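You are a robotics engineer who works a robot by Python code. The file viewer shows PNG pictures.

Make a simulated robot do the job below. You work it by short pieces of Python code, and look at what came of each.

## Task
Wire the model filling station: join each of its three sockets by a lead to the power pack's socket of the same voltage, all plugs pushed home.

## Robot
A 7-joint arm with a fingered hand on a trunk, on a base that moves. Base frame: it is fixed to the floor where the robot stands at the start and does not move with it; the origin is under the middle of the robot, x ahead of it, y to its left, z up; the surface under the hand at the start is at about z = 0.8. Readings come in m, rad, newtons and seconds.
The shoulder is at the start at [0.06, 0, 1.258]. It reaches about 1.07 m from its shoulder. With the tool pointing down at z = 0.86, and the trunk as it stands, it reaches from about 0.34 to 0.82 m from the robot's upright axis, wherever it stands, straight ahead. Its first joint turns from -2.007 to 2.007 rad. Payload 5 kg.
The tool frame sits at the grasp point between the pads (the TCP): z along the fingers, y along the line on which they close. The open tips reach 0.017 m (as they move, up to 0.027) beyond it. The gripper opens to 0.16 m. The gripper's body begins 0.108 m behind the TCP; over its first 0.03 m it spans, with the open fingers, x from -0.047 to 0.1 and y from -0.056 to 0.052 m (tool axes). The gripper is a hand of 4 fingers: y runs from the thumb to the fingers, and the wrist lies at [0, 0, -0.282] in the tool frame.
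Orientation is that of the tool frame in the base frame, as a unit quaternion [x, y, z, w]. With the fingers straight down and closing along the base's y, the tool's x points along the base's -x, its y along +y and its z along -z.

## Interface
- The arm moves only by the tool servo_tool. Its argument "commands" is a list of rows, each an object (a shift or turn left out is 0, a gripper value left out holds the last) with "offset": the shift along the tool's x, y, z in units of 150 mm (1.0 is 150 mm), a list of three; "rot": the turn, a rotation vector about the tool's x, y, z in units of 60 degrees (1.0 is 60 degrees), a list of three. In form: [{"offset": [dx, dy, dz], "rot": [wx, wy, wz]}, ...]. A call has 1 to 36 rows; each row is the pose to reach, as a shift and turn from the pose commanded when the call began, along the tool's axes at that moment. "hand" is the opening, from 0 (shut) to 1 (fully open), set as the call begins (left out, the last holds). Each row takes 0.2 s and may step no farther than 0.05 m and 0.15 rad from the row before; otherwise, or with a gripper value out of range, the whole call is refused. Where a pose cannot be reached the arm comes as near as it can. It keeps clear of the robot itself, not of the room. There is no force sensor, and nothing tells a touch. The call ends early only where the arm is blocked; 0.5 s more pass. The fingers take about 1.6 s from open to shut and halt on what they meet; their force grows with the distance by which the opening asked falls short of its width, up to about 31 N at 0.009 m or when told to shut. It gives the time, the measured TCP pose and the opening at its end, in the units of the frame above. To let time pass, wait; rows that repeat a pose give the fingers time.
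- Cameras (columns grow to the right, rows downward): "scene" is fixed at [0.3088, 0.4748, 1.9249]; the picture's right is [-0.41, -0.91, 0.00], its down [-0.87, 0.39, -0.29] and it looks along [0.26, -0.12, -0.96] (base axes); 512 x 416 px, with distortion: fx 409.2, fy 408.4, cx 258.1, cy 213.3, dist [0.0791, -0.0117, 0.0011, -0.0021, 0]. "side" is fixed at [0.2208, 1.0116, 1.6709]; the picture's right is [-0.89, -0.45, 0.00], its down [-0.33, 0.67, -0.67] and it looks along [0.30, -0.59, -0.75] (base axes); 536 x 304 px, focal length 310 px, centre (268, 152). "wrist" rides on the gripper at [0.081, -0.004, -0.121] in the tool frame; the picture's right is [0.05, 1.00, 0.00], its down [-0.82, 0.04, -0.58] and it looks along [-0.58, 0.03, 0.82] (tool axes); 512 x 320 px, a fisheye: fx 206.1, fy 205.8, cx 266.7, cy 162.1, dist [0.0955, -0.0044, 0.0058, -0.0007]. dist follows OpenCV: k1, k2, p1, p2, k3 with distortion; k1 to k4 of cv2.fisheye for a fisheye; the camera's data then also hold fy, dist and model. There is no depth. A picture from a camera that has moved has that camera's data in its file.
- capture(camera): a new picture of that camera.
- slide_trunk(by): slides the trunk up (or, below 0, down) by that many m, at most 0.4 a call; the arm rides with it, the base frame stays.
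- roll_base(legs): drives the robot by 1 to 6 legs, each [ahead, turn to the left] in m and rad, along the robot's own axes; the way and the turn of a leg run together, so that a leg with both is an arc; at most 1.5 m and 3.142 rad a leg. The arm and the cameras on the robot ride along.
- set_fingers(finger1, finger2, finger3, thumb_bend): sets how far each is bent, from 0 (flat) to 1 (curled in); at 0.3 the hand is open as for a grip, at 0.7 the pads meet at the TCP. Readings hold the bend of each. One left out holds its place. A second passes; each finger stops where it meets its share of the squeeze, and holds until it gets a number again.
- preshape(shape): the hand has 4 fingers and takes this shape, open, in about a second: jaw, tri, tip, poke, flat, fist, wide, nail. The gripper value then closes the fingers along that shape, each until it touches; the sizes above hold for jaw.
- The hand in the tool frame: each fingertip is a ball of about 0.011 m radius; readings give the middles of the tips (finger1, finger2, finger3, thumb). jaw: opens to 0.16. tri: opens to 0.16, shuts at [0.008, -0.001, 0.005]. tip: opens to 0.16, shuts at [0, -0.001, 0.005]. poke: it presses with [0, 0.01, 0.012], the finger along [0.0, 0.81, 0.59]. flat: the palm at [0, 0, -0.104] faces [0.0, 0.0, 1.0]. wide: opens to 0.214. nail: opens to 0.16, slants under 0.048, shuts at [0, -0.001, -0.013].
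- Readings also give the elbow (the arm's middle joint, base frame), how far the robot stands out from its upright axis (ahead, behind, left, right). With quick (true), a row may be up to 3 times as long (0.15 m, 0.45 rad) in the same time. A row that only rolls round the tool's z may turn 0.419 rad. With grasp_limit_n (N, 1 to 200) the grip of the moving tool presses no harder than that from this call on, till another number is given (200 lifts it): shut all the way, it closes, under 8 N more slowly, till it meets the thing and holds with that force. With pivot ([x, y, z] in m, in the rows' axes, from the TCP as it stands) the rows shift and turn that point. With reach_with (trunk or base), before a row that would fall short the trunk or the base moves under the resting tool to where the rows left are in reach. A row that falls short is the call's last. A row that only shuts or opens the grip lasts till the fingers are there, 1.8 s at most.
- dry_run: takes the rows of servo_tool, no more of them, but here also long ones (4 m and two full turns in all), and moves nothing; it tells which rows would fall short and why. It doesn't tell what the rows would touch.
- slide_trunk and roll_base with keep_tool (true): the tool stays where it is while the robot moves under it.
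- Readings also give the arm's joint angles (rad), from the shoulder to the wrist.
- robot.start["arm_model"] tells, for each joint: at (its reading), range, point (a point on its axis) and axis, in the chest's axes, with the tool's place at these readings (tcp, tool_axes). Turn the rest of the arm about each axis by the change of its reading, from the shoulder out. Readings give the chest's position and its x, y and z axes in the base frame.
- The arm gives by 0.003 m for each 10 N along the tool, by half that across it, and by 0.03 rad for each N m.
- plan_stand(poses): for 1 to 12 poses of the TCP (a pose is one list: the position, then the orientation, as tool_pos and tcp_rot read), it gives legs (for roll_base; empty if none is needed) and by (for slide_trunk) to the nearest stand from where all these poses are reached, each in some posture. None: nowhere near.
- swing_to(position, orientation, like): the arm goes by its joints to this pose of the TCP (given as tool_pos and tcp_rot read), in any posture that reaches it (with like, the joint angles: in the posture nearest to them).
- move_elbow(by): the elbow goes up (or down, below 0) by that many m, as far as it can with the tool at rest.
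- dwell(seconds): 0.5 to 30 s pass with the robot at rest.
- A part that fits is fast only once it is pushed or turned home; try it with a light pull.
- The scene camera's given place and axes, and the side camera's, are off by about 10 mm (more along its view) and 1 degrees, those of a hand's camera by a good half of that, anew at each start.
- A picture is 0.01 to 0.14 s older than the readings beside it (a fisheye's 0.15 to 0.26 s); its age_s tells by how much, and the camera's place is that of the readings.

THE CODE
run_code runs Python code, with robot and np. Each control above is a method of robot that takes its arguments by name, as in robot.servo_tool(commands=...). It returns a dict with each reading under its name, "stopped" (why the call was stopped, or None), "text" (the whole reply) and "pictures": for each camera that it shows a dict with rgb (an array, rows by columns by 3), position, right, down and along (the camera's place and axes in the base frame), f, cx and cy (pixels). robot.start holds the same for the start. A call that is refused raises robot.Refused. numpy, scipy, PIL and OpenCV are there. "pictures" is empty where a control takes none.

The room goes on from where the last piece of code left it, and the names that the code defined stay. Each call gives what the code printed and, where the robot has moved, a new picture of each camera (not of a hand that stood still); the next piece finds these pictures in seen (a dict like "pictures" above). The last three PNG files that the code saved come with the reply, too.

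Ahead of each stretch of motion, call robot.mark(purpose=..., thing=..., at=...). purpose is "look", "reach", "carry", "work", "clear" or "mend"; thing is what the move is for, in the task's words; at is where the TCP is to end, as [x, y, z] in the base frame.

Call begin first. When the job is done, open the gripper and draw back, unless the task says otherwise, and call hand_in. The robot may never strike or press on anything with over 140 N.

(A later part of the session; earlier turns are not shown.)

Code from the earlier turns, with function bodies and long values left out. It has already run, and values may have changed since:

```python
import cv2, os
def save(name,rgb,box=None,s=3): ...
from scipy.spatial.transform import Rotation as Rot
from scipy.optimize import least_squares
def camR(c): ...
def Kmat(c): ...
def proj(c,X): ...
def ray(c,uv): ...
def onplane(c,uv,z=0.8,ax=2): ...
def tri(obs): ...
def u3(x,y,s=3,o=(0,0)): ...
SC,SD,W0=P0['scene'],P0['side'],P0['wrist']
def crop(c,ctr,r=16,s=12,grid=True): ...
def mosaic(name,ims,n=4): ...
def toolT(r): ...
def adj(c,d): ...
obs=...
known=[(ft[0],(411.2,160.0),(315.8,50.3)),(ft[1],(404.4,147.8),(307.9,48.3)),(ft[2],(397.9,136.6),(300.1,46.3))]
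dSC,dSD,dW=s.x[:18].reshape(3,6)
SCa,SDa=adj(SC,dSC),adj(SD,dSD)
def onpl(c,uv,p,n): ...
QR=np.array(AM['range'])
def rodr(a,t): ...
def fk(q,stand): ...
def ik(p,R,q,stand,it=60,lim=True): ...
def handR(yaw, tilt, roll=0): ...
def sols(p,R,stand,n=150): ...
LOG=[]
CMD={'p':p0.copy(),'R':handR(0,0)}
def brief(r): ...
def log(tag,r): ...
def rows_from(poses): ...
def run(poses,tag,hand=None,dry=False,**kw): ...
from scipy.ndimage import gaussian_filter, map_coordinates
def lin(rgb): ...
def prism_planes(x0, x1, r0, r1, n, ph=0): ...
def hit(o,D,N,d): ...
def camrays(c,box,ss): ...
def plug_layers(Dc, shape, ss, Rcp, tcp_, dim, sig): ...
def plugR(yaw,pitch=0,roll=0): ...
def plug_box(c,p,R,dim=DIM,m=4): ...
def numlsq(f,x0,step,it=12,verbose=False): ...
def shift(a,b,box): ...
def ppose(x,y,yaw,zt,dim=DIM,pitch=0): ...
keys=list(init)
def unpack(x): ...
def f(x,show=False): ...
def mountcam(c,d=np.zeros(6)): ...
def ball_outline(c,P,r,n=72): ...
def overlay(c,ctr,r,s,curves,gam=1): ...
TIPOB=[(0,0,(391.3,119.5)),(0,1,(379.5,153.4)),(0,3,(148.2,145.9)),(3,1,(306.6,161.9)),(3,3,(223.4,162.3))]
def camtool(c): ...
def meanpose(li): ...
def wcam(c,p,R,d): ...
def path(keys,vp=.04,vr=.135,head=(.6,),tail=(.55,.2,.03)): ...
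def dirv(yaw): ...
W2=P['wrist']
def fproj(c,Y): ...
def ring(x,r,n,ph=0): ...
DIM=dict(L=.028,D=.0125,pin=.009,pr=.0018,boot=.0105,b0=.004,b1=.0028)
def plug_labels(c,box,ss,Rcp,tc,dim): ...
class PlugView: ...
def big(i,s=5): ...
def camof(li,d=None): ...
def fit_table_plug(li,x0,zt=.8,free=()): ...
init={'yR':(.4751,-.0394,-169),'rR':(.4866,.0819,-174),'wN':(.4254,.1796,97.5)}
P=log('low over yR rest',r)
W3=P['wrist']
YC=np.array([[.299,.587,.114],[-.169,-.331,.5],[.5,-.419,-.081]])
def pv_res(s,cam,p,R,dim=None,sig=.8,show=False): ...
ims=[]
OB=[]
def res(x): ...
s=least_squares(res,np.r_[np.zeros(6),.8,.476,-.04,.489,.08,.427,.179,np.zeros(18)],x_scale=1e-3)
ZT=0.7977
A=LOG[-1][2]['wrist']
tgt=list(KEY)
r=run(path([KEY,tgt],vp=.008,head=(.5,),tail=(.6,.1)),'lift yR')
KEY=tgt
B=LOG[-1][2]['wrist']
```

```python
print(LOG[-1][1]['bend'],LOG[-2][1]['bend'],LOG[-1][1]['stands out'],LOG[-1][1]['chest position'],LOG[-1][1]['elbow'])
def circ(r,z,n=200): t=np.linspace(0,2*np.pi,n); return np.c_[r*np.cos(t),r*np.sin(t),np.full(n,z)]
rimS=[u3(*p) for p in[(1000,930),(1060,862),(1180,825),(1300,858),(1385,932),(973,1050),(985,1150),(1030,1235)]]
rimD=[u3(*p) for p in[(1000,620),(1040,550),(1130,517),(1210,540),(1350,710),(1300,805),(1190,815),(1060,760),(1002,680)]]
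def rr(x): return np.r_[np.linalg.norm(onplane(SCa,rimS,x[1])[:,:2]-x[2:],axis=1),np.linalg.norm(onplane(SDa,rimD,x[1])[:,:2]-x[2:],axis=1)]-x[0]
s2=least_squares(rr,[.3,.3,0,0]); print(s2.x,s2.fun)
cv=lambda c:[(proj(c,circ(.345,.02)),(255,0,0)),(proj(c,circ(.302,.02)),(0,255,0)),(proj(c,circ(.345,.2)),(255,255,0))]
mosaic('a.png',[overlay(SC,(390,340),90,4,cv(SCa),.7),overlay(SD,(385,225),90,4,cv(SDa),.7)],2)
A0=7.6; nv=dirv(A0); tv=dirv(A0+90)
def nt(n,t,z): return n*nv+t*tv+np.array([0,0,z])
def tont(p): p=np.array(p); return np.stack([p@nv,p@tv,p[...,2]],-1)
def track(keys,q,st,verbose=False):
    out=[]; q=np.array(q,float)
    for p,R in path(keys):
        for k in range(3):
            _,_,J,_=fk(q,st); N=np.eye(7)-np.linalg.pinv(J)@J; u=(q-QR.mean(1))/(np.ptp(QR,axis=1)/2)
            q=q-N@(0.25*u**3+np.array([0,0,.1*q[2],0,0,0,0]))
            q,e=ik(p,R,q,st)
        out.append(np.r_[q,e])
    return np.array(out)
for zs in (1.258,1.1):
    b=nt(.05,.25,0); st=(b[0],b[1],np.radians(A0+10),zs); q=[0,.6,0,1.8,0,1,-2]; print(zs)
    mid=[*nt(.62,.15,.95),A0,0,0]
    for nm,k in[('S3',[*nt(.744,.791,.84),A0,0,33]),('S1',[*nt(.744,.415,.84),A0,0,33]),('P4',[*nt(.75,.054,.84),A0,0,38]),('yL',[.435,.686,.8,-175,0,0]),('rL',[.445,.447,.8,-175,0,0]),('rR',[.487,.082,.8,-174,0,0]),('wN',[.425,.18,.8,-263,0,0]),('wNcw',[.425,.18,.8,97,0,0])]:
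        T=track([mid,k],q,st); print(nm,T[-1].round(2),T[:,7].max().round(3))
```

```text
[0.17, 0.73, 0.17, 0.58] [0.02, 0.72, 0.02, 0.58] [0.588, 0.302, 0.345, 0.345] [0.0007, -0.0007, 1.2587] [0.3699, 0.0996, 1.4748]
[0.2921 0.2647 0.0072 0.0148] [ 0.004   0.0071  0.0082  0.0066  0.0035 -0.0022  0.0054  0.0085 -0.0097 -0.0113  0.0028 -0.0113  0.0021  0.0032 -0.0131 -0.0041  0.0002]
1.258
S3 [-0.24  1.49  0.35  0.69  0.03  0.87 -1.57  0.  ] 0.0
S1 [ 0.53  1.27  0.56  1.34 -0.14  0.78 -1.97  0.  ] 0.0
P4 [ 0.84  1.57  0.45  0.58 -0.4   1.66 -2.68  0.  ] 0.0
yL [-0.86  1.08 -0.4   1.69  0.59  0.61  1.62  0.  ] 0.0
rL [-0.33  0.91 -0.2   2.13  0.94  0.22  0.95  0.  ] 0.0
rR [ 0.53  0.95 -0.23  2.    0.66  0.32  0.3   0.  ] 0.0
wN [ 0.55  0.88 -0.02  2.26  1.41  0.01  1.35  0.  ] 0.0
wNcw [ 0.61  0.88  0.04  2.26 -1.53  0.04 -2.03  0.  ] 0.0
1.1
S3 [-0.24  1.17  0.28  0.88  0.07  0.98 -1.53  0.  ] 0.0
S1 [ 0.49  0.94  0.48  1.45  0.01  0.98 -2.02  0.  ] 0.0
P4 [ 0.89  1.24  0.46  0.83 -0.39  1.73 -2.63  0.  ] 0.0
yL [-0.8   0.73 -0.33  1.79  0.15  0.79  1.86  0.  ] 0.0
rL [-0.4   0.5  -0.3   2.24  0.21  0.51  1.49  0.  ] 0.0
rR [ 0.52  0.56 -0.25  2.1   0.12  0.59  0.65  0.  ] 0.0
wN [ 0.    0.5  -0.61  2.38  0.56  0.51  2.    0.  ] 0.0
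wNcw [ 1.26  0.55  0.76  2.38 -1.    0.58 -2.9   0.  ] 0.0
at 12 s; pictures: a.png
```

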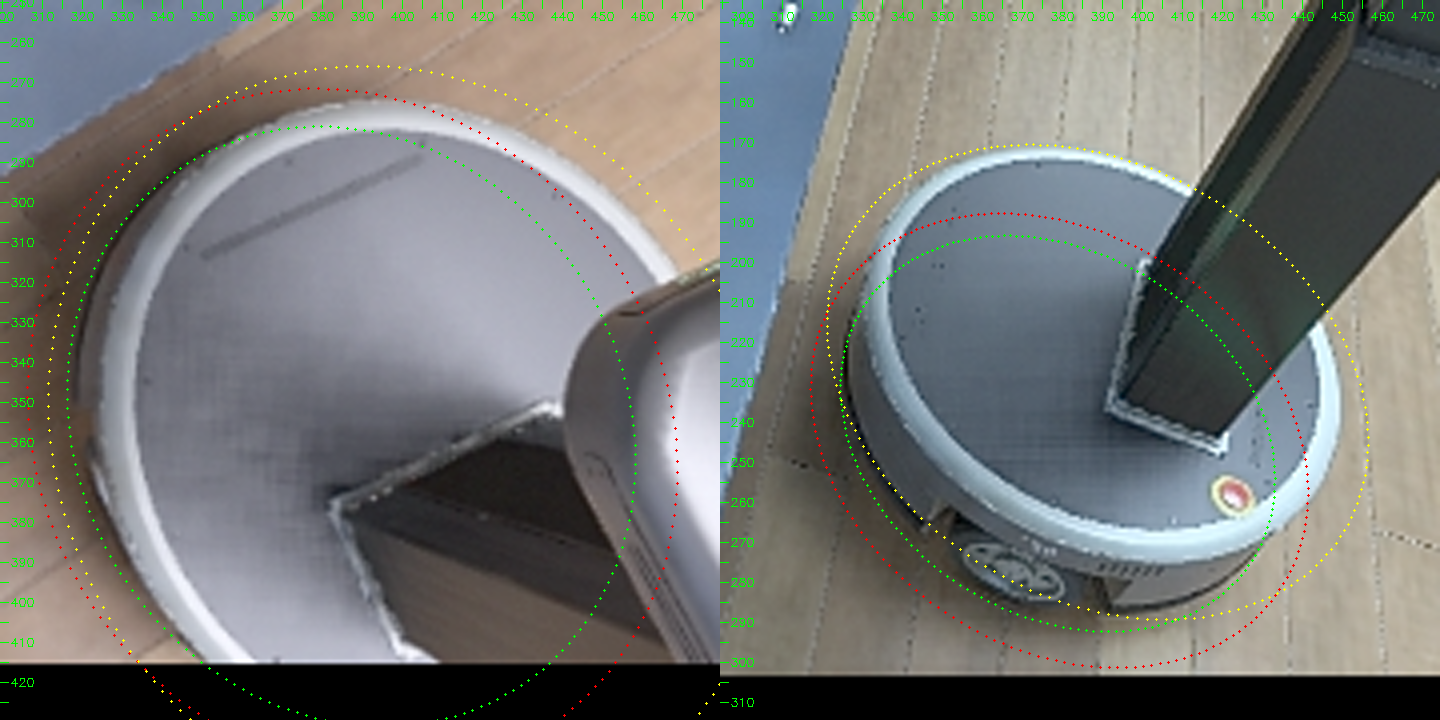

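```python
mid=[*nt(.62,.16,.92),A0,0,0]
ps=path([KEY,[0.50,-0.01,0.95,-125,0,0],[0.55,0.11,0.98,-55,0,0],mid]); run(ps,'',dry=True)
r=run(ps,'carry mid',grasp_limit_n=12); KEY=mid; print(r['bend'])
P=LOG[-1][2]
save('a.png',P['wrist']['rgb'][::-1,::-1],s=3)
mosaic('b.png',[crop(B,(267,162),42,9),crop(P['wrist'],(267,162),42,9)],2)
```

```text
26 every row is in reach
fingertips at the last pose, as now bent (base frame): [[0.55, 0.34, 0.919], [0.592, 0.255, 0.932], [0.609, 0.349, 0.919], [0.596, 0.223, 0.934]]
{'stopped': None, 'clock': 17.6, 'tool_pos': [0.5937, 0.2417, 0.9188], 'tcp_rot': [-0.066, 0.998, 0.001, -0.002], 'gripper_width': 0.0061, 'joint angles': [-0.447, 0.836, -0.033, 1.649, -0.154, 0.764, -1.51], 'fingertips': [[0.0306, 0.105, 0.0005], [-0.0006, 0.0124, -0.0121], [-0.0304, 0.0958, 0.0045], [0.0003, -0.0175, -0.0144]], 'robot x, y, heading': [0.0014, 0.0007, -0.002]}
err mm [ 0.3074  1.1066 -1.2   ] deg [ 0.0991  0.2362 -0.0328]
[0.17, 0.74, 0.26, 0.59]
at 18 s; pictures: scene, wrist, side, a.png, b.png
```

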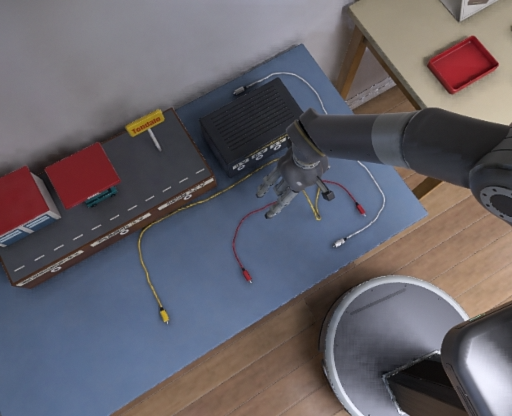

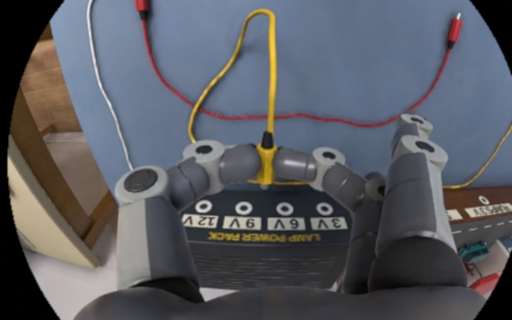

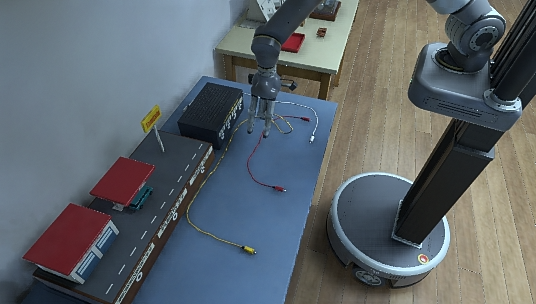

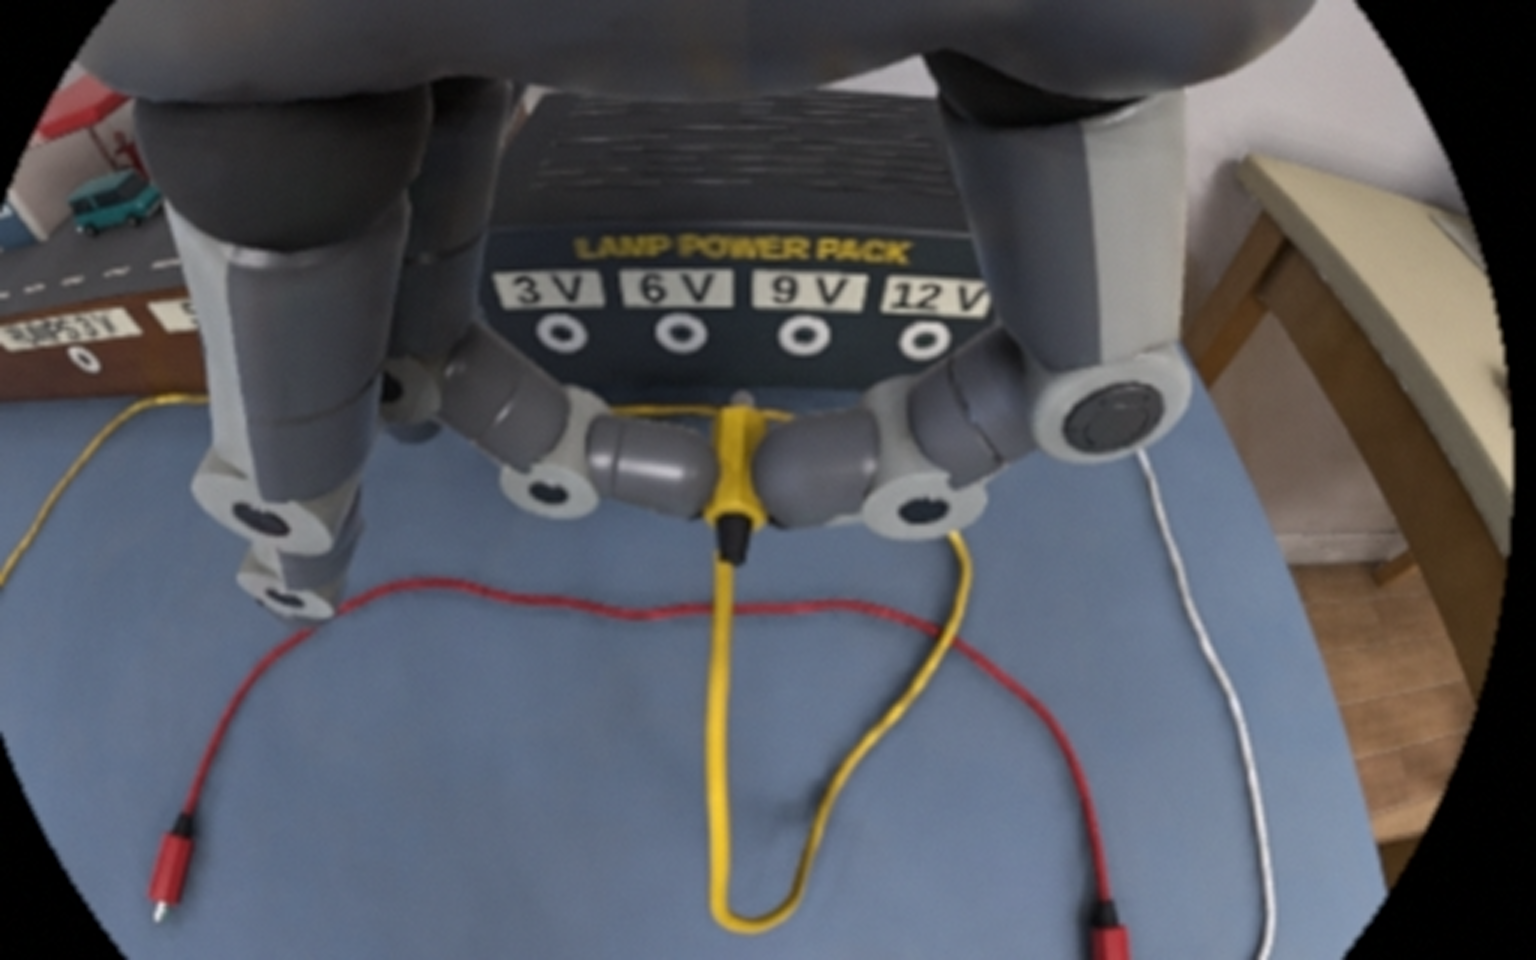

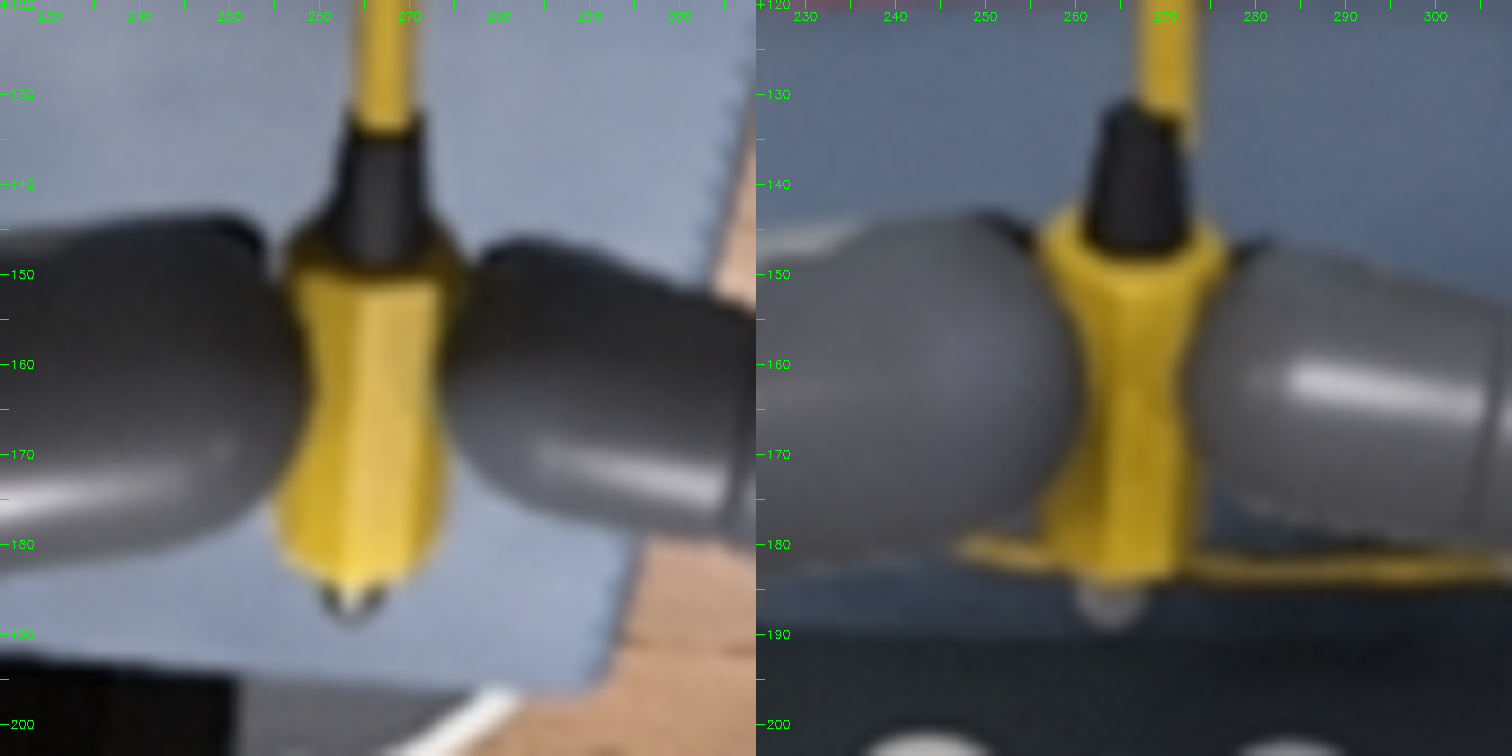

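```python
def ring_img_fit(c,uv0,r=9,show=False):
    # centre of a bright ring with a dark hole, as an ellipse, in the picture
    x0,y0=int(round(uv0[0])),int(round(uv0[1])); g=(lin(c['rgb'])@YC[0])[y0-r:y0+r+1,x0-r:x0+r+1]; yy,xx=np.mgrid[-r:r+1,-r:r+1]
    m=(g>(g.min()+g.max())/2).astype(np.uint8); n,lab=cv2.connectedComponents(m); 
    k=max(range(1,n),key=lambda k:((lab==k)*np.exp(-(xx**2+yy**2)/(2*(r/2)**2))).sum())
    w=cv2.dilate((lab==k).astype(np.uint8),np.ones((3,3)))*(g-np.percentile(g,20)).clip(0)
    return np.array([x0+(w*xx).sum()/w.sum(),y0+(w*yy).sum()/w.sum()])
li=len(LOG)-1; Wc=LOG[li][2]['wrist']; cam=camof(li); print(li)
fl=lambda x,y:(511-u3(x,y)[0],319-u3(x,y)[1])
PW=[ring_img_fit(Wc,fl(*p),10) for p in[(562,333),(680,333),(804,335),(926,340)]]; print(PW)
PS=[u3(x,y,10,(190,70)) for x,y in[(513,975),(694,873),(874,771),(1053,671)]]
# refit scene and side cameras on points now known from the wrist camera
KP={'yR':[.4747,-.0395,.804],'rR':[.4865,.0829,.804],'wN':[.425,.180,.804]}
wobs={'rL':[(0,(476.0,71.0)),(li,fl(172,871))],'S2':[(0,u3(1496,484)),(li,fl(85,359))],'S1':[(0,u3(1381,497))],'corner near':[(0,u3(764,17)),(5,(297,213.5))],'corner far':[(0,u3(831,702))]}
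sobs={k:obs[k][:2] for k in obs}
for i in range(4): wobs['P%d'%(i+1)]=[(li,PW[i])]; sobs['P%d'%(i+1)]=[PS[i],None]
names=list(sobs)
def allobs(k): return [(c,p) for c,p in zip((SCa,SDa),sobs[k]) if p is not None]+[(camof(l),p) for l,p in wobs.get(k,[])]
X0=np.array([KP.get(k,tri(allobs(k))[0]) for k in names])
CAMS={l:camof(l) for l in(0,5,li)}
def res(x):
    cs=[adj(SC,x[:6]),adj(SD,x[6:12])]; X=x[12:].reshape(-1,3); r=[]
    for k,P in zip(names,X):
        for c,p in zip(cs,sobs[k]):
            if p is not None: r+=list((proj(c,P)[0]-p)*2)
        for l,p in wobs.get(k,[]): r+=list((proj(CAMS[l],P)[0]-p)*1.3)
        if k in KP: r+=list((P-KP[k])/.0008)
        if k in('rL','yL'): r.append((P[2]-.804)/.0005)
        if k.startswith('corner'): r.append((P[2]-ZT)/.0005)
    for P,a,b in known: r+=list((proj(cs[0],P)[0]-a)*.8)+list((proj(cs[1],P)[0]-b)*.8)
    return np.r_[r,x[:12]/np.array([.007,.007,.012,.012,.012,.012]*2)]
s=least_squares(res,np.r_[dSC,dSD,X0.ravel()],loss='soft_l1',x_scale=1e-3); print(s.cost,s.x[:12].reshape(2,6))
dSC,dSD=s.x[:12].reshape(2,6); SCa,SDa=adj(SC,dSC),adj(SD,dSD); WP=dict(zip(names,s.x[12:].reshape(-1,3)))
for k,P in WP.items(): print(k,P,tont(P))
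print('pack bottom edge',tont(onplane(cam,[fl(640,388),fl(740,387),fl(860,389)],ZT)))
print('pack top edge',tont(onpl(cam,[fl(560,225),fl(740,220),fl(920,228)],WP['P2'],nv)))
print('station bottom edge',tont(onplane(cam,[fl(20,401),fl(180,393)],ZT)))
print('ring extents',tont(onpl(cam,[fl(655,333),fl(706,333),fl(670,333),fl(691,333)],WP['P2'],nv)))
save('a.png',Wc['rgb'][::-1,::-1],(160,70,340,140),8)
```

```text
9
[array([324.1386, 208.5781]), array([284.4475, 208.664 ]), array([243.1999, 207.871 ]), array([203.1005, 206.2857])]
30.160833565610154 [[ 0.0036  0.      0.0046 -0.0249 -0.0064 -0.0224]
 [ 0.0051  0.0043 -0.0116 -0.0006  0.0119 -0.0034]]
yR [ 0.4748 -0.0398  0.8043] [ 0.4654 -0.1023  0.8043]
rR [0.4866 0.0826 0.8042] [0.4933 0.0175 0.8042]
wN [0.4246 0.1797 0.8042] [0.4447 0.122  0.8042]
rL [0.4402 0.4499 0.8038] [0.4958 0.3877 0.8038]
corner near [ 0.4049 -0.0877  0.7973] [ 0.3898 -0.1405  0.7973]
corner far [1.0499 0.0108 0.7976] [ 1.0421 -0.1281  0.7976]
yL [0.4255 0.6906 0.804 ] [0.5131 0.6283 0.804 ]
pack TFL [0.7281 0.3865 0.894 ] [0.7729 0.2868 0.894 ]
pack TFR [0.7589 0.132  0.895 ] [0.7697 0.0304 0.895 ]
pack TBL [0.8787 0.4078 0.8936] [0.9249 0.288  0.8936]
stat TFR [0.7137 0.4317 0.8787] [0.7645 0.3335 0.8787]
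S1 [0.6992 0.5188 0.8385] [0.7617 0.4218 0.8385]
S2 [0.6714 0.7093 0.8363] [0.7594 0.6143 0.8363]
S3 [0.643  0.8981 0.8405] [0.7561 0.8052 0.8405]
sign foot [0.8363 0.5393 0.8828] [0.9003 0.424  0.8828]
P1 [0.7213 0.3505 0.8405] [0.7613 0.252  0.8405]
P2 [0.7294 0.292  0.8416] [0.7616 0.193  0.8416]
P3 [0.7379 0.2335 0.8423] [0.7623 0.1338 0.8423]
P4 [0.7476 0.1751 0.8416] [0.7642 0.0747 0.8416]
pack bottom edge [[0.7643 0.2186 0.7977]
 [0.7674 0.1651 0.7977]
 [0.7697 0.1007 0.7977]]
pack top edge [[0.7616 0.2401 0.9013]
 [0.7616 0.1653 0.9037]
 [0.7616 0.0925 0.9046]]
station bottom edge [[0.7536 0.7554 0.7977]
 [0.7584 0.5441 0.7977]]
ring extents [[0.7616 0.2057 0.8403]
 [0.7616 0.1812 0.8411]
 [0.7616 0.1985 0.8405]
 [0.7616 0.1884 0.8409]]
at 18 s; pictures: a.png
```

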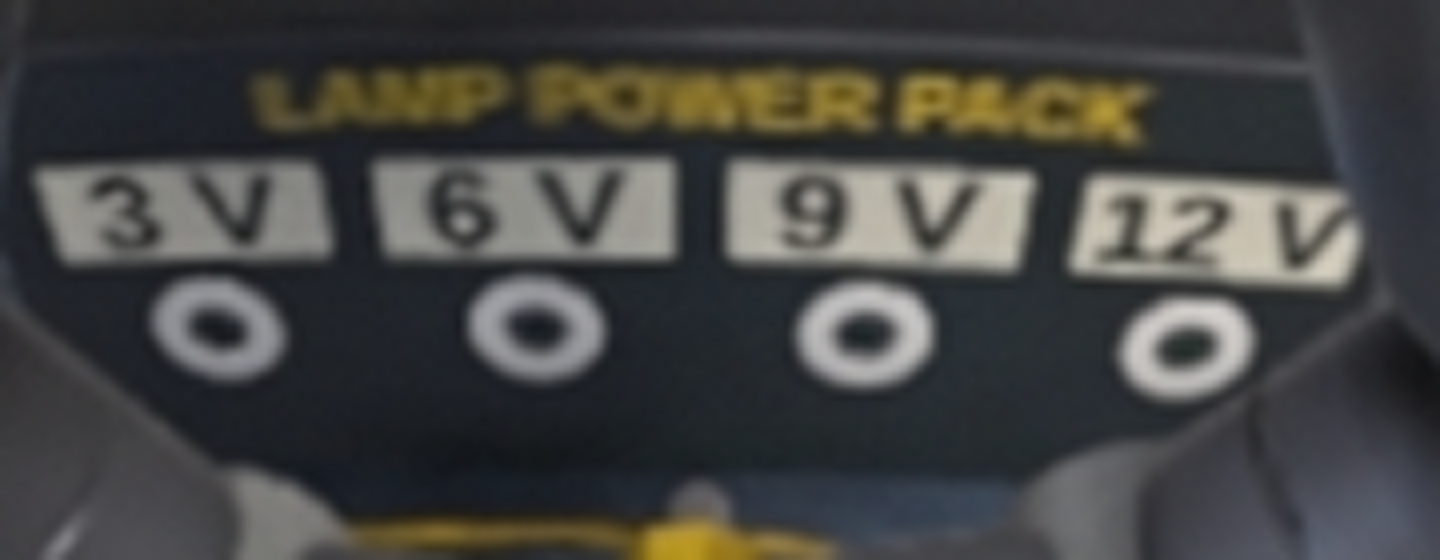

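```python
robot.mark(purpose='carry',thing='yellow lead, right plug',at=[0.62,0.895,0.84])
r=robot.roll_base(legs=[[0,float(np.radians(97.7))],[0.168,0],[0.11,float(np.radians(-75))]],keep_tool=True); brief(r); print(r['bend'],r['chest position'],tont(r['chest position']))
P=log('base moved',r)
print(toolT(r)[0]-CMD['p'],np.degrees(Rot.from_matrix(toolT(r)[1]@CMD['R'].T).as_rotvec()))
mosaic('b.png',[crop(Wc,(267,162),42,9),crop(P['wrist'],(267,162),42,9)],2)
```

```text
{'stopped': None, 'clock': 46.0, 'tool_pos': [0.5912, 0.2495, 0.9205], 'tcp_rot': [-0.075, 0.997, -0.002, -0.001], 'gripper_width': 0.0057, 'joint angles': [0.422, 0.723, -0.082, 1.897, -0.058, 0.609, -2.018], 'fingertips': [[0.0302, 0.105, -0.0004], [-0.0001, 0.0118, -0.0117], [-0.0304, 0.0958, 0.0045], [0.0007, -0.0163, -0.0152]], 'robot x, y, heading': [0.0243, 0.2569, 0.428]}
[0.17, 0.74, 0.26, 0.86] [0.0236, 0.2568, 1.2585] [0.0574 0.2514 1.2585]
[-0.0022  0.0089  0.0005] [-0.2363  0.0992  1.004 ]
at 46 s; pictures: scene, wrist, side, b.png
```

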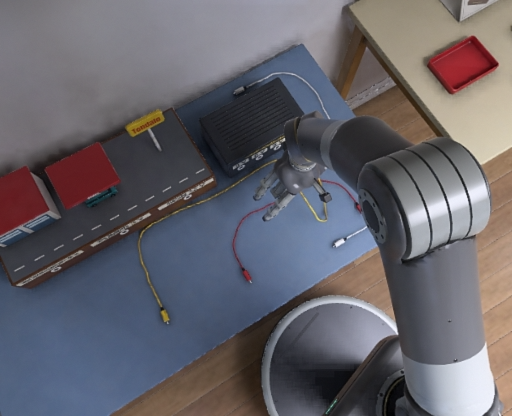

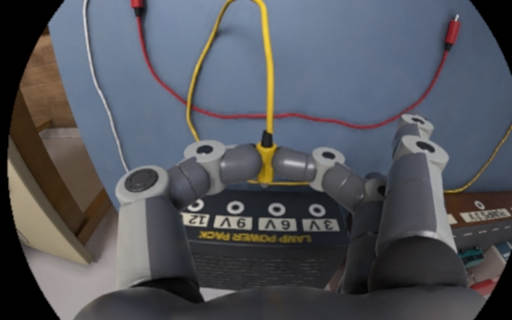

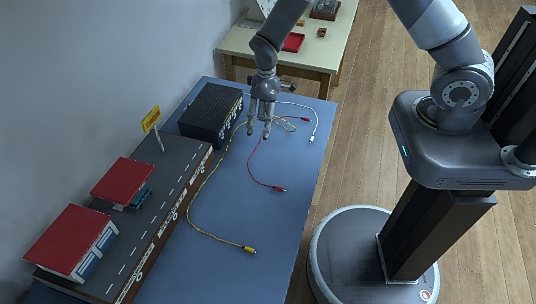

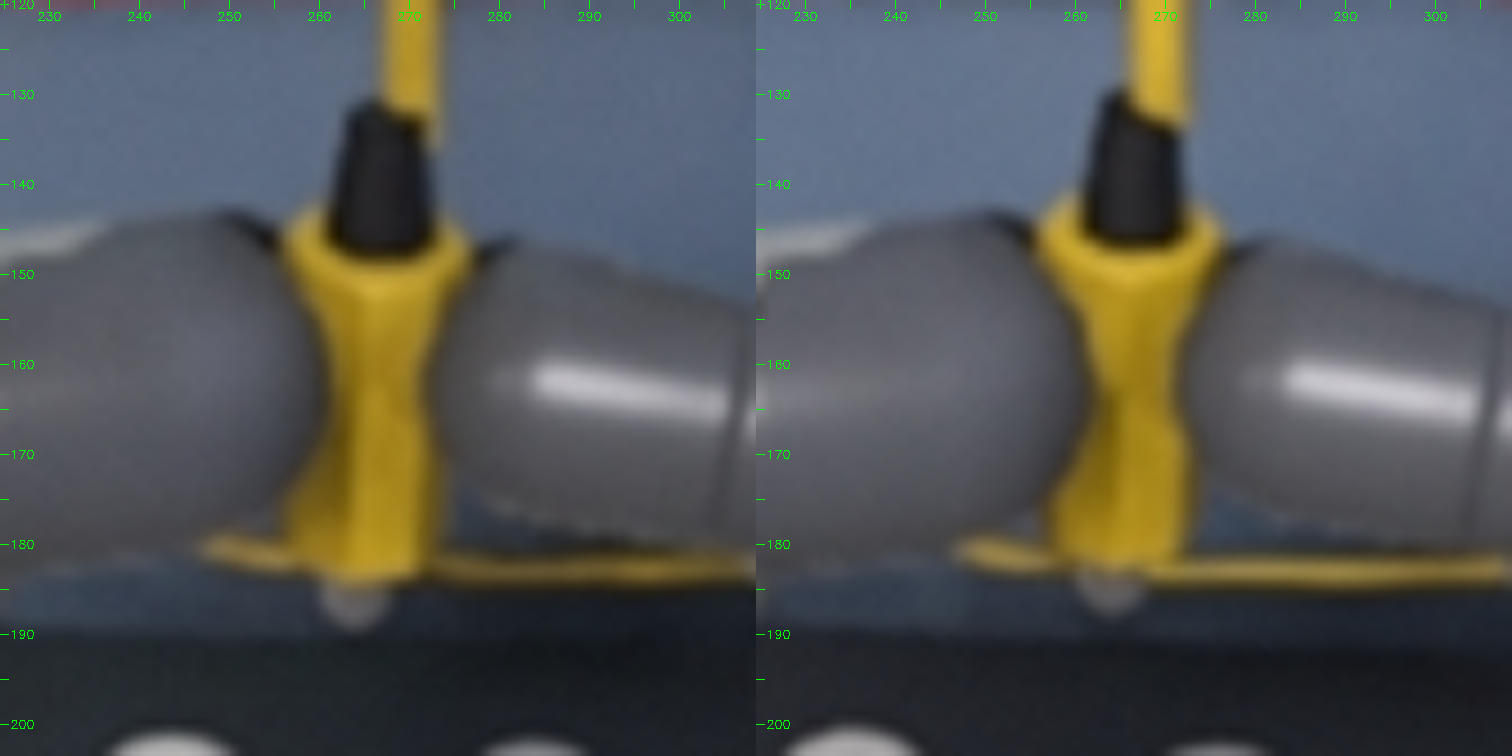

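```python
def keyof(p,R):
    # inverse of handR
    y,r_,t=Rot.from_matrix(R@Rot.from_euler('y',-180,degrees=True).as_matrix()).as_euler('ZXY',degrees=True); return [*p,y,-t,r_]
print(keyof([0,0,0],handR(20,10,30)))
CMD['p'],CMD['R']=meanpose(len(LOG)-1); KEY=keyof(CMD['p'],CMD['R']); print(KEY)
AF=8.3
tgt=[*nt(.675,.803,.845),AF,0,30]
ps=path([KEY,[*nt(.645,.40,1.02),AF,0,8],[*nt(.655,.68,.97),AF,0,22],tgt]); run(ps,'',dry=True)
r=run(ps,'before S3'); KEY=tgt; print(r['bend'])
P=LOG[-1][2]
save('a.png',P['wrist']['rgb'][::-1,::-1],s=3)
mosaic('b.png',[crop(LOG[-2][2]['wrist'],(267,162),42,9),crop(P['wrist'],(267,162),42,9)],2)
```

```text
[0, 0, 0, np.float64(20.00000000000001), np.float64(9.999999999999993), np.float64(30.000000000000018)]
[np.float64(0.591971769756983), np.float64(0.2498513129314024), np.float64(0.9198341685576018), np.float64(8.678357215084516), np.float64(-0.10734606097795996), np.float64(-0.21752898850205246)]
21 every row is in reach
fingertips at the last pose, as now bent (base frame): [[0.521, 0.971, 0.897], [0.563, 0.889, 0.861], [0.581, 0.973, 0.89], [0.566, 0.864, 0.849]]
{'stopped': None, 'clock': 51.2, 'tool_pos': [0.5625, 0.8844, 0.8455], 'tcp_rot': [-0.069, 0.963, 0.26, -0.017], 'gripper_width': 0.0057, 'joint angles': [-0.164, 1.274, 0.274, 1.107, 0.225, 0.627, -1.545], 'fingertips': [[0.0302, 0.105, -0.0004], [-0.0001, 0.0118, -0.0117], [-0.0304, 0.0958, 0.0045], [0.0007, -0.0163, -0.0152]], 'robot x, y, heading': [0.0242, 0.2569, 0.43]}
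err mm [-0.3686 -0.8191  0.5   ] deg [ 0.2288 -0.1486 -0.1516]
[0.17, 0.74, 0.26, 0.86]
at 51 s; pictures: scene, wrist, side, a.png, b.png
```

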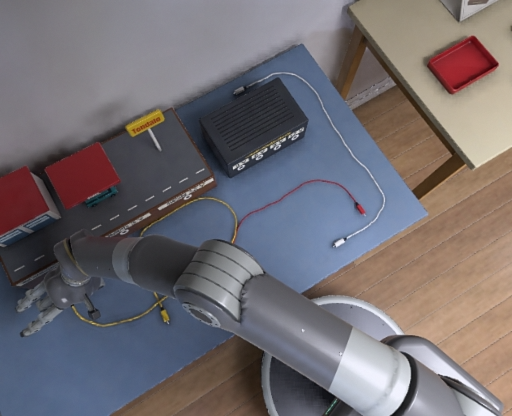

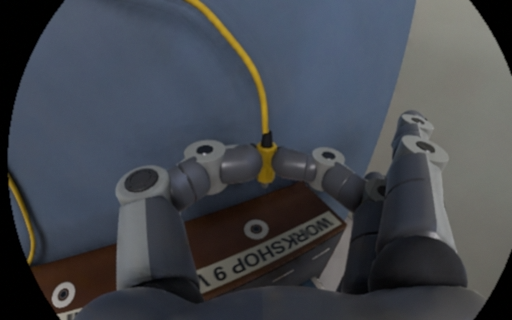

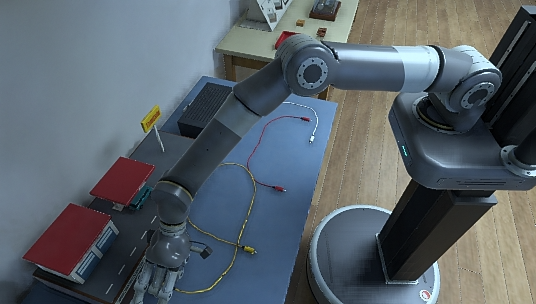

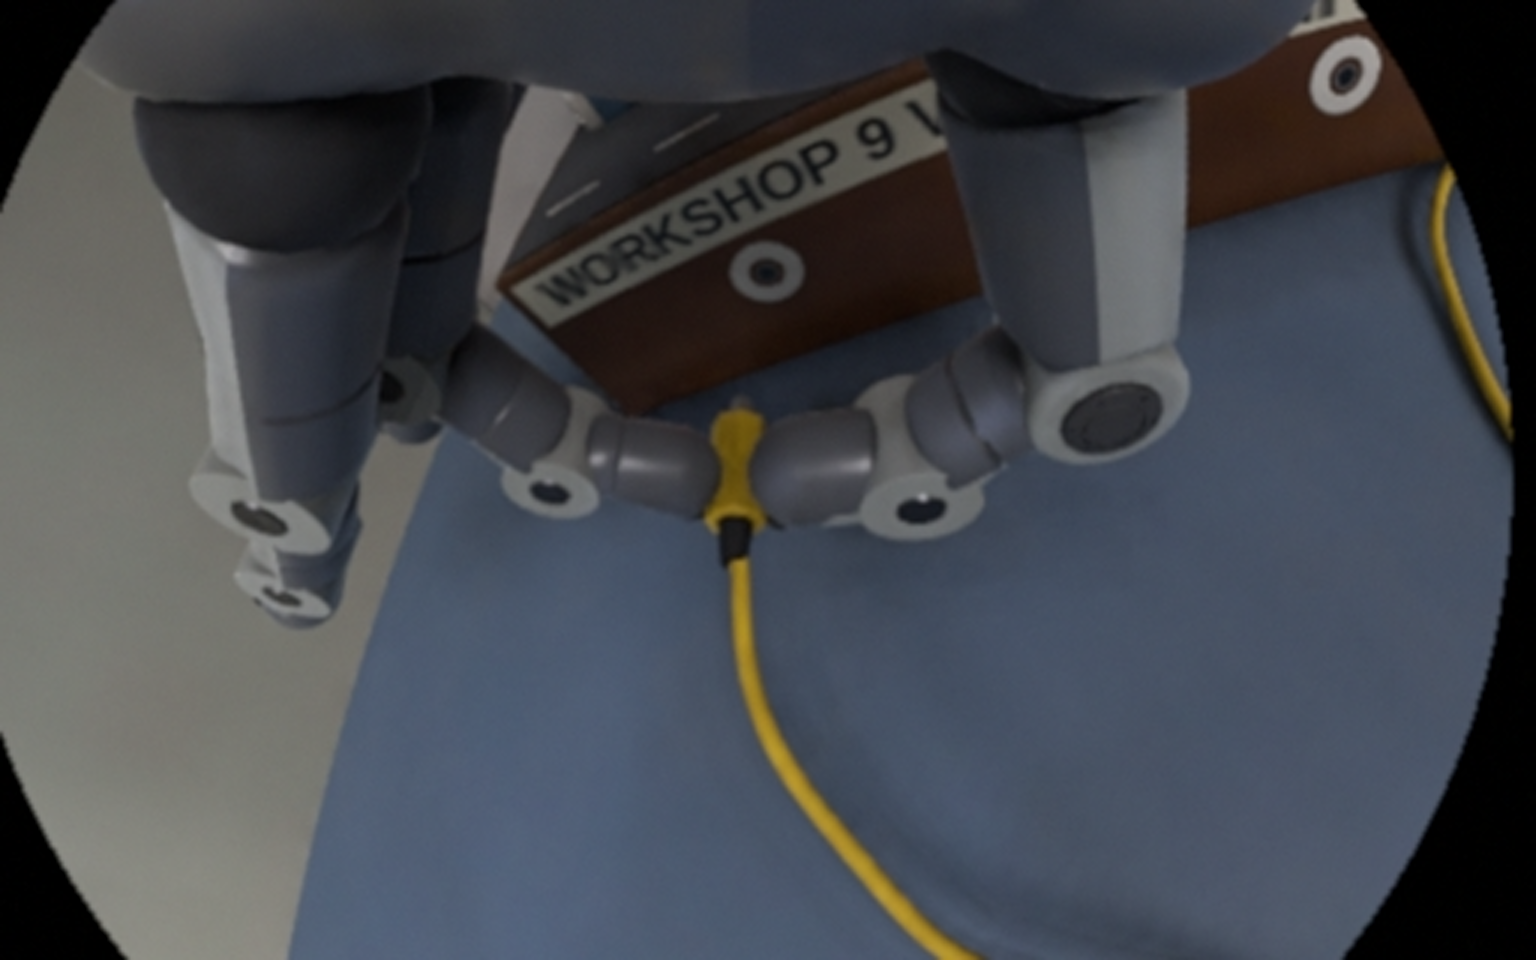

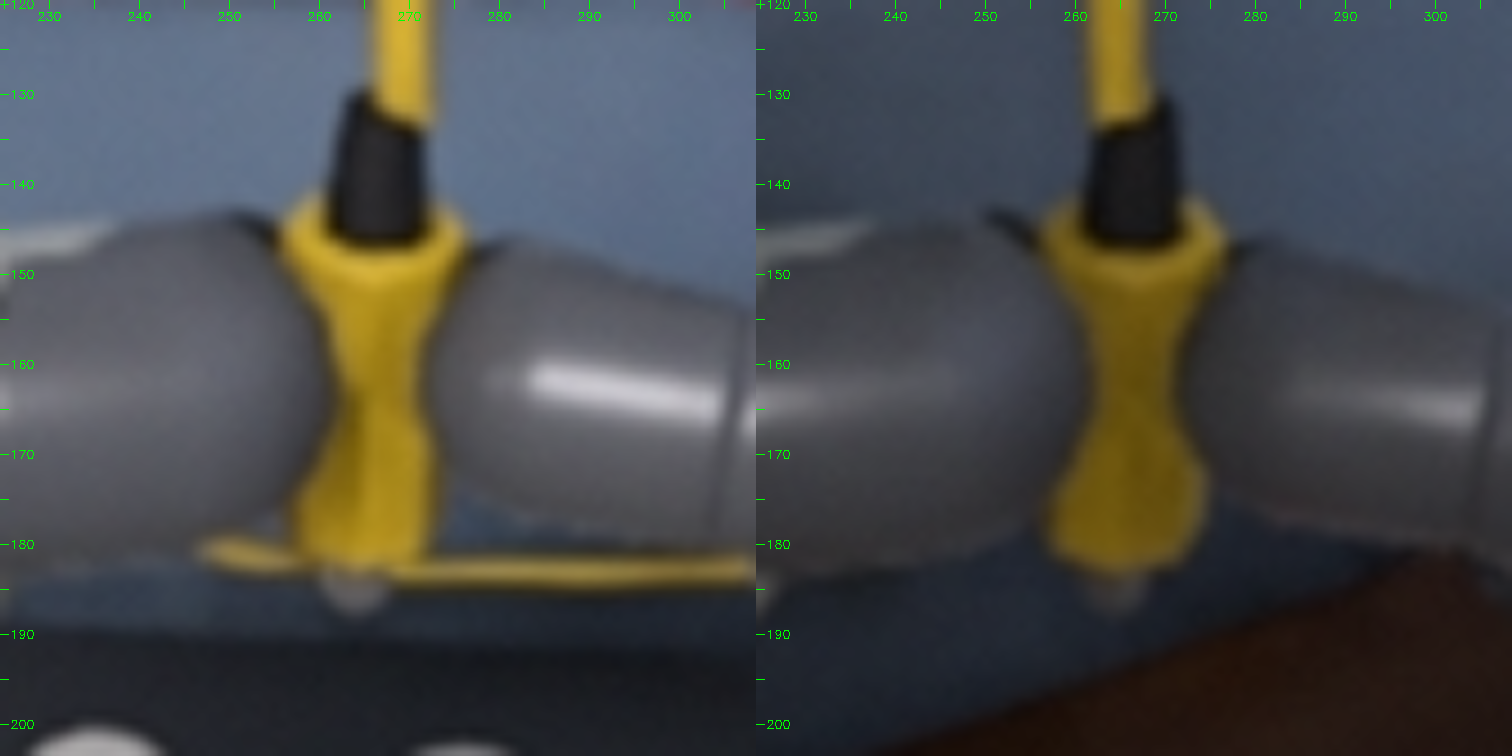

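```python
r=robot.set_fingers(finger3=0.0); brief(r); print(r['bend'],r.get('shape'))
P=log('before S3 f3',r)
mosaic('b.png',[crop(LOG[-2][2]['wrist'],(267,162),42,9),crop(P['wrist'],(267,162),42,9)],2)
mosaic('a.png',[crop((255*(P['wrist']['rgb']/255.)**.7).astype(np.uint8),(256,229),20,18),crop(P['wrist'],(63,294),20,18)],2)
```

```text
{'stopped': None, 'clock': 52.2, 'tool_pos': [0.5624, 0.8845, 0.8455], 'tcp_rot': [-0.069, 0.963, 0.26, -0.017], 'gripper_width': 0.1109, 'joint angles': [-0.164, 1.274, 0.274, 1.107, 0.225, 0.627, -1.545], 'fingertips': [[0.0302, 0.105, -0.0004], [-0.0001, 0.0118, -0.0117], [-0.0298, 0.1133, -0.0067], [0.0007, -0.0163, -0.0152]], 'robot x, y, heading': [0.0243, 0.2569, 0.43]}
[0.17, 0.74, 0.12, 0.86] fingers
at 52 s; pictures: scene, wrist, side, b.png, a.png
```

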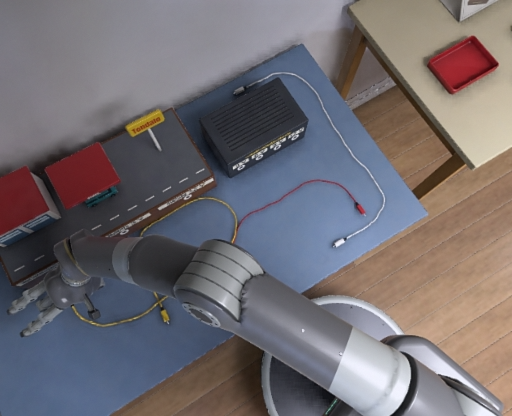

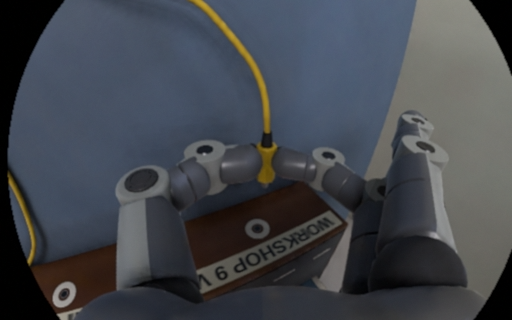

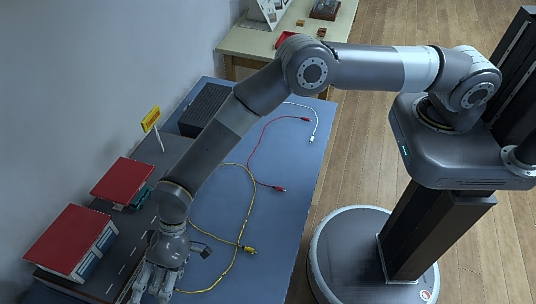

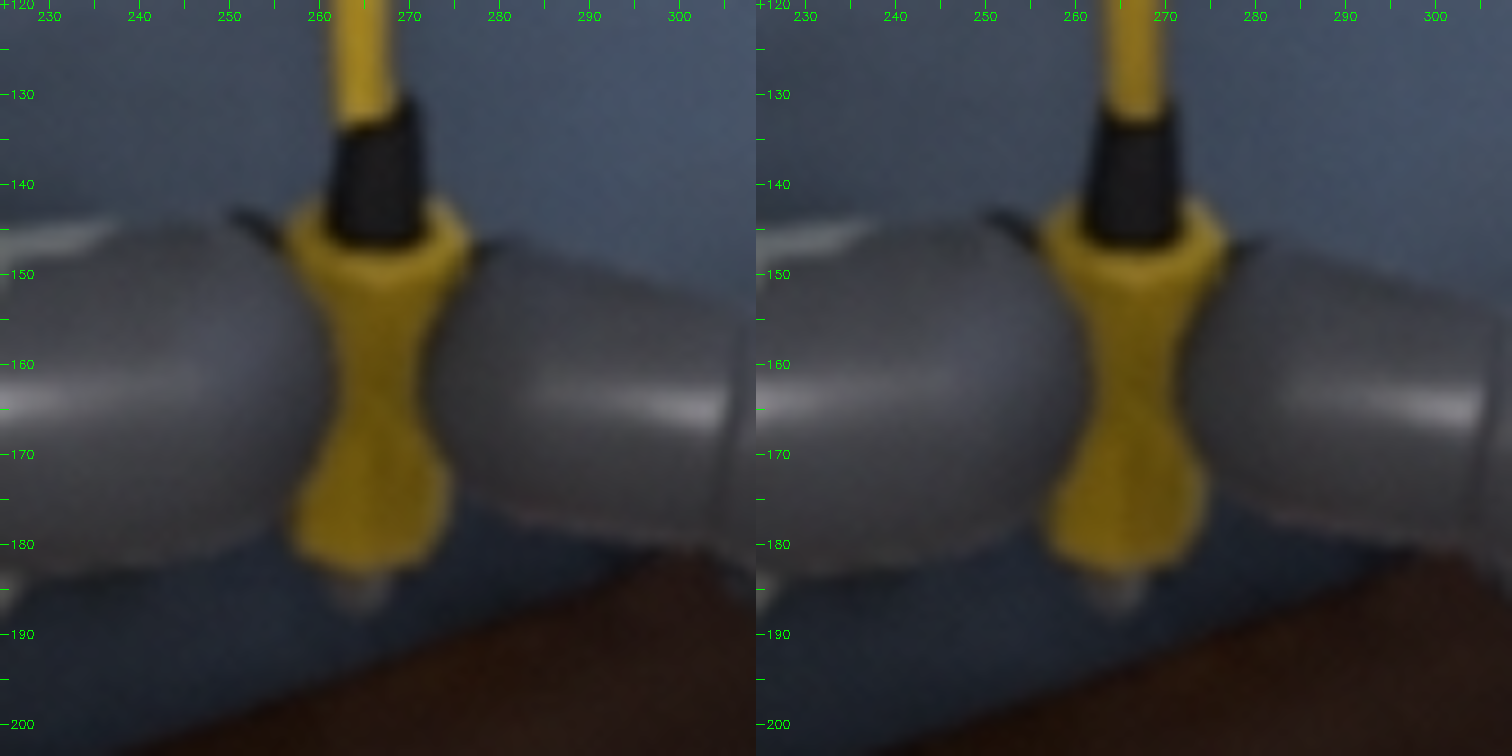

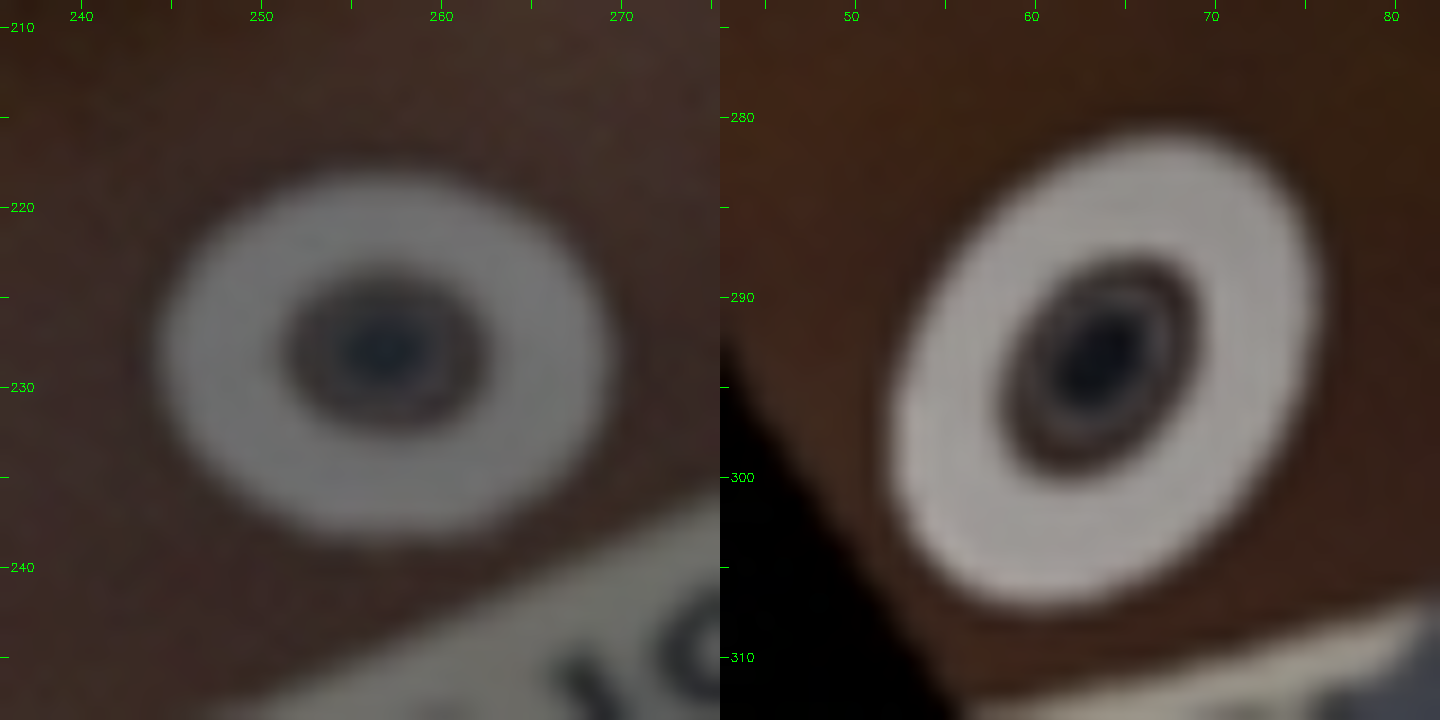

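```python
RO,RI=.012,.0055
def fit_ring(li,X0,cam=None,yaw=None,mask=None,free_ri=False,sig=.8,ss=5):
    c=LOG[li][2]['wrist']; cam=cam or camof(li); yaw=AF if yaw is None else yaw; n=dirv(yaw); t=dirv(yaw+90); ez=np.array([0,0,1.])
    a=np.linspace(0,2*np.pi,24); uv=proj(cam,X0+(RO+.004)*(np.outer(np.cos(a),t)+np.outer(np.sin(a),ez)))
    box=(max(0,int(uv[:,0].min())-1),max(0,int(uv[:,1].min())-1),min(512,int(uv[:,0].max())+3),min(320,int(uv[:,1].max())+3))
    Dc,shape=camrays(c,box,ss); D=Dc@camR(cam).T; H=cam['position']+D*(((X0-cam['position'])@n)/(D@n))[:,None]-X0
    U=(H@t).reshape(shape); V=H[:,2].reshape(shape); Y=(lin(c['rgb'])@YC[0])[box[1]:box[3],box[0]:box[2]]; h,w=Y.shape
    dn=lambda m:m.reshape(h,ss,w,ss).mean((1,3)); px=np.abs(np.diff(U,axis=1)).mean(); yy,xx=np.mgrid[-1:1:h*1j,-1:1:w*1j]
    Wm=np.ones((h,w)) if mask is None else mask[box[1]:box[3],box[0]:box[2]].astype(float)
    def f(x,show=False):
        rr=np.hypot(U-x[0],V-x[1]); k=x[2]/RO; ri=x[3] if free_ri else RI*k
        disc=lambda r:gaussian_filter(dn(np.clip((r-rr)/px/1.5+.5,0,1)),sig,mode='nearest')
        o,i,m,hh=disc(x[2]),disc(ri),disc(.0038*k),disc(.0028*k)
        B=np.stack([o-i,(o-i)*xx,(o-i)*yy,i-m,m-hh,hh,1-o,(1-o)*xx,(1-o)*yy],-1).reshape(-1,9); W=(Wm*W0_).ravel()
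        C=np.linalg.solve((B*W[:,None]).T@(B*W[:,None])+1e-4*np.eye(9),(B*W[:,None]).T@(Y.ravel()*W)); e=(Y.ravel()-B@C)*W
        if show: return np.repeat(np.concatenate([Y,(B@C).reshape(h,w),128+3*e.reshape(h,w)],1).clip(0,255).astype(np.uint8)[...,None],3,2)
        return e
    x=np.array([0,0,RO]+([RI] if free_ri else []))
    for k in range(2):
        W0_=(dn(np.hypot(U-x[0],V-x[1]))<x[2]+.0028)*1.
        x,rms,sd=numlsq(f,x,[1e-4]*len(x))
    X=X0+x[0]*t+x[1]*ez; Xs=cam['position']+(X-cam['position'])*RO/x[2]
    return dict(uv=proj(cam,X)[0],X=X,Xs=Xs,r=x[2],k=x[2]/np.linalg.norm(X-cam['position']),x=x,rms=rms,im=f(x,True))
def guess(li,uv,n0): return onpl(camof(li),[uv],nt(n0,0,0),nv)[0]
RB=[]; ims=[]
for li,k,uv,n0 in [(12,'S3',(256.9,228.2),.756),(12,'S2',(63.7,293.9),.759),(9,'S2',fl(85,359),.759),(10,'S2',(478.7,204),.759)]+[(9,'P%d'%(i+1),PW[i],.765) for i in range(4)]+[(10,'P1',(316,209.5),.765),(10,'P2',(276,209.5),.765),(10,'P3',(235.3,208),.765)]:
    o=fit_ring(li,guess(li,uv,n0),free_ri=True); RB.append((li,k,o)); ims.append(big(o['im'],4)); print(li,k,o['uv'],tont(o['X']),o['x'][2:],tont(o['Xs']),round(o['rms'],1))
mosaic('a.png',ims,4)
```

```text
12 S3 [257.034  228.0685] [0.756  0.7965 0.846 ] [0.0116 0.0055] [0.7615 0.7986 0.8424] 1.2
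12 S2 [ 63.6351 293.846 ] [0.759  0.6154 0.8448] [0.0117 0.0056] [0.7628 0.6126 0.8424] 3.1
9 S2 [483.4233 199.6601] [0.759  0.618  0.8346] [0.0121 0.0089] [0.7576 0.6152 0.8359] 2.9
10 S2 [479.0936 204.7219] [0.759  0.6164 0.8382] [0.012  0.0065] [0.7592 0.6168 0.838 ] 2.6
9 P1 [324.2059 208.3177] [0.765  0.254  0.8364] [0.0125 0.0058] [0.7562 0.2501 0.8446] 2.4
9 P2 [284.3893 208.3311] [0.765  0.1938 0.8376] [0.0124 0.0056] [0.7571 0.1925 0.8449] 2.3
9 P3 [243.3236 207.5883] [0.765  0.1345 0.8389] [0.0123 0.0059] [0.7594 0.135  0.844 ] 3.1
9 P4 [203.142  205.9406] [0.765  0.0757 0.84  ] [0.0122 0.0057] [0.7609 0.0772 0.8438] 3.8
10 P1 [316.7025 209.7506] [0.765  0.2537 0.8385] [0.0125 0.0061] [0.7556 0.2499 0.8471] 2.5
10 P2 [276.3473 208.8717] [0.765  0.1933 0.8396] [0.0125 0.0059] [0.7559 0.1921 0.8478] 2.8
10 P3 [235.0152 206.9557] [0.765  0.1335 0.8404] [0.0124 0.0059] [0.7578 0.1345 0.8469] 3.0
at 52 s; pictures: a.png
```

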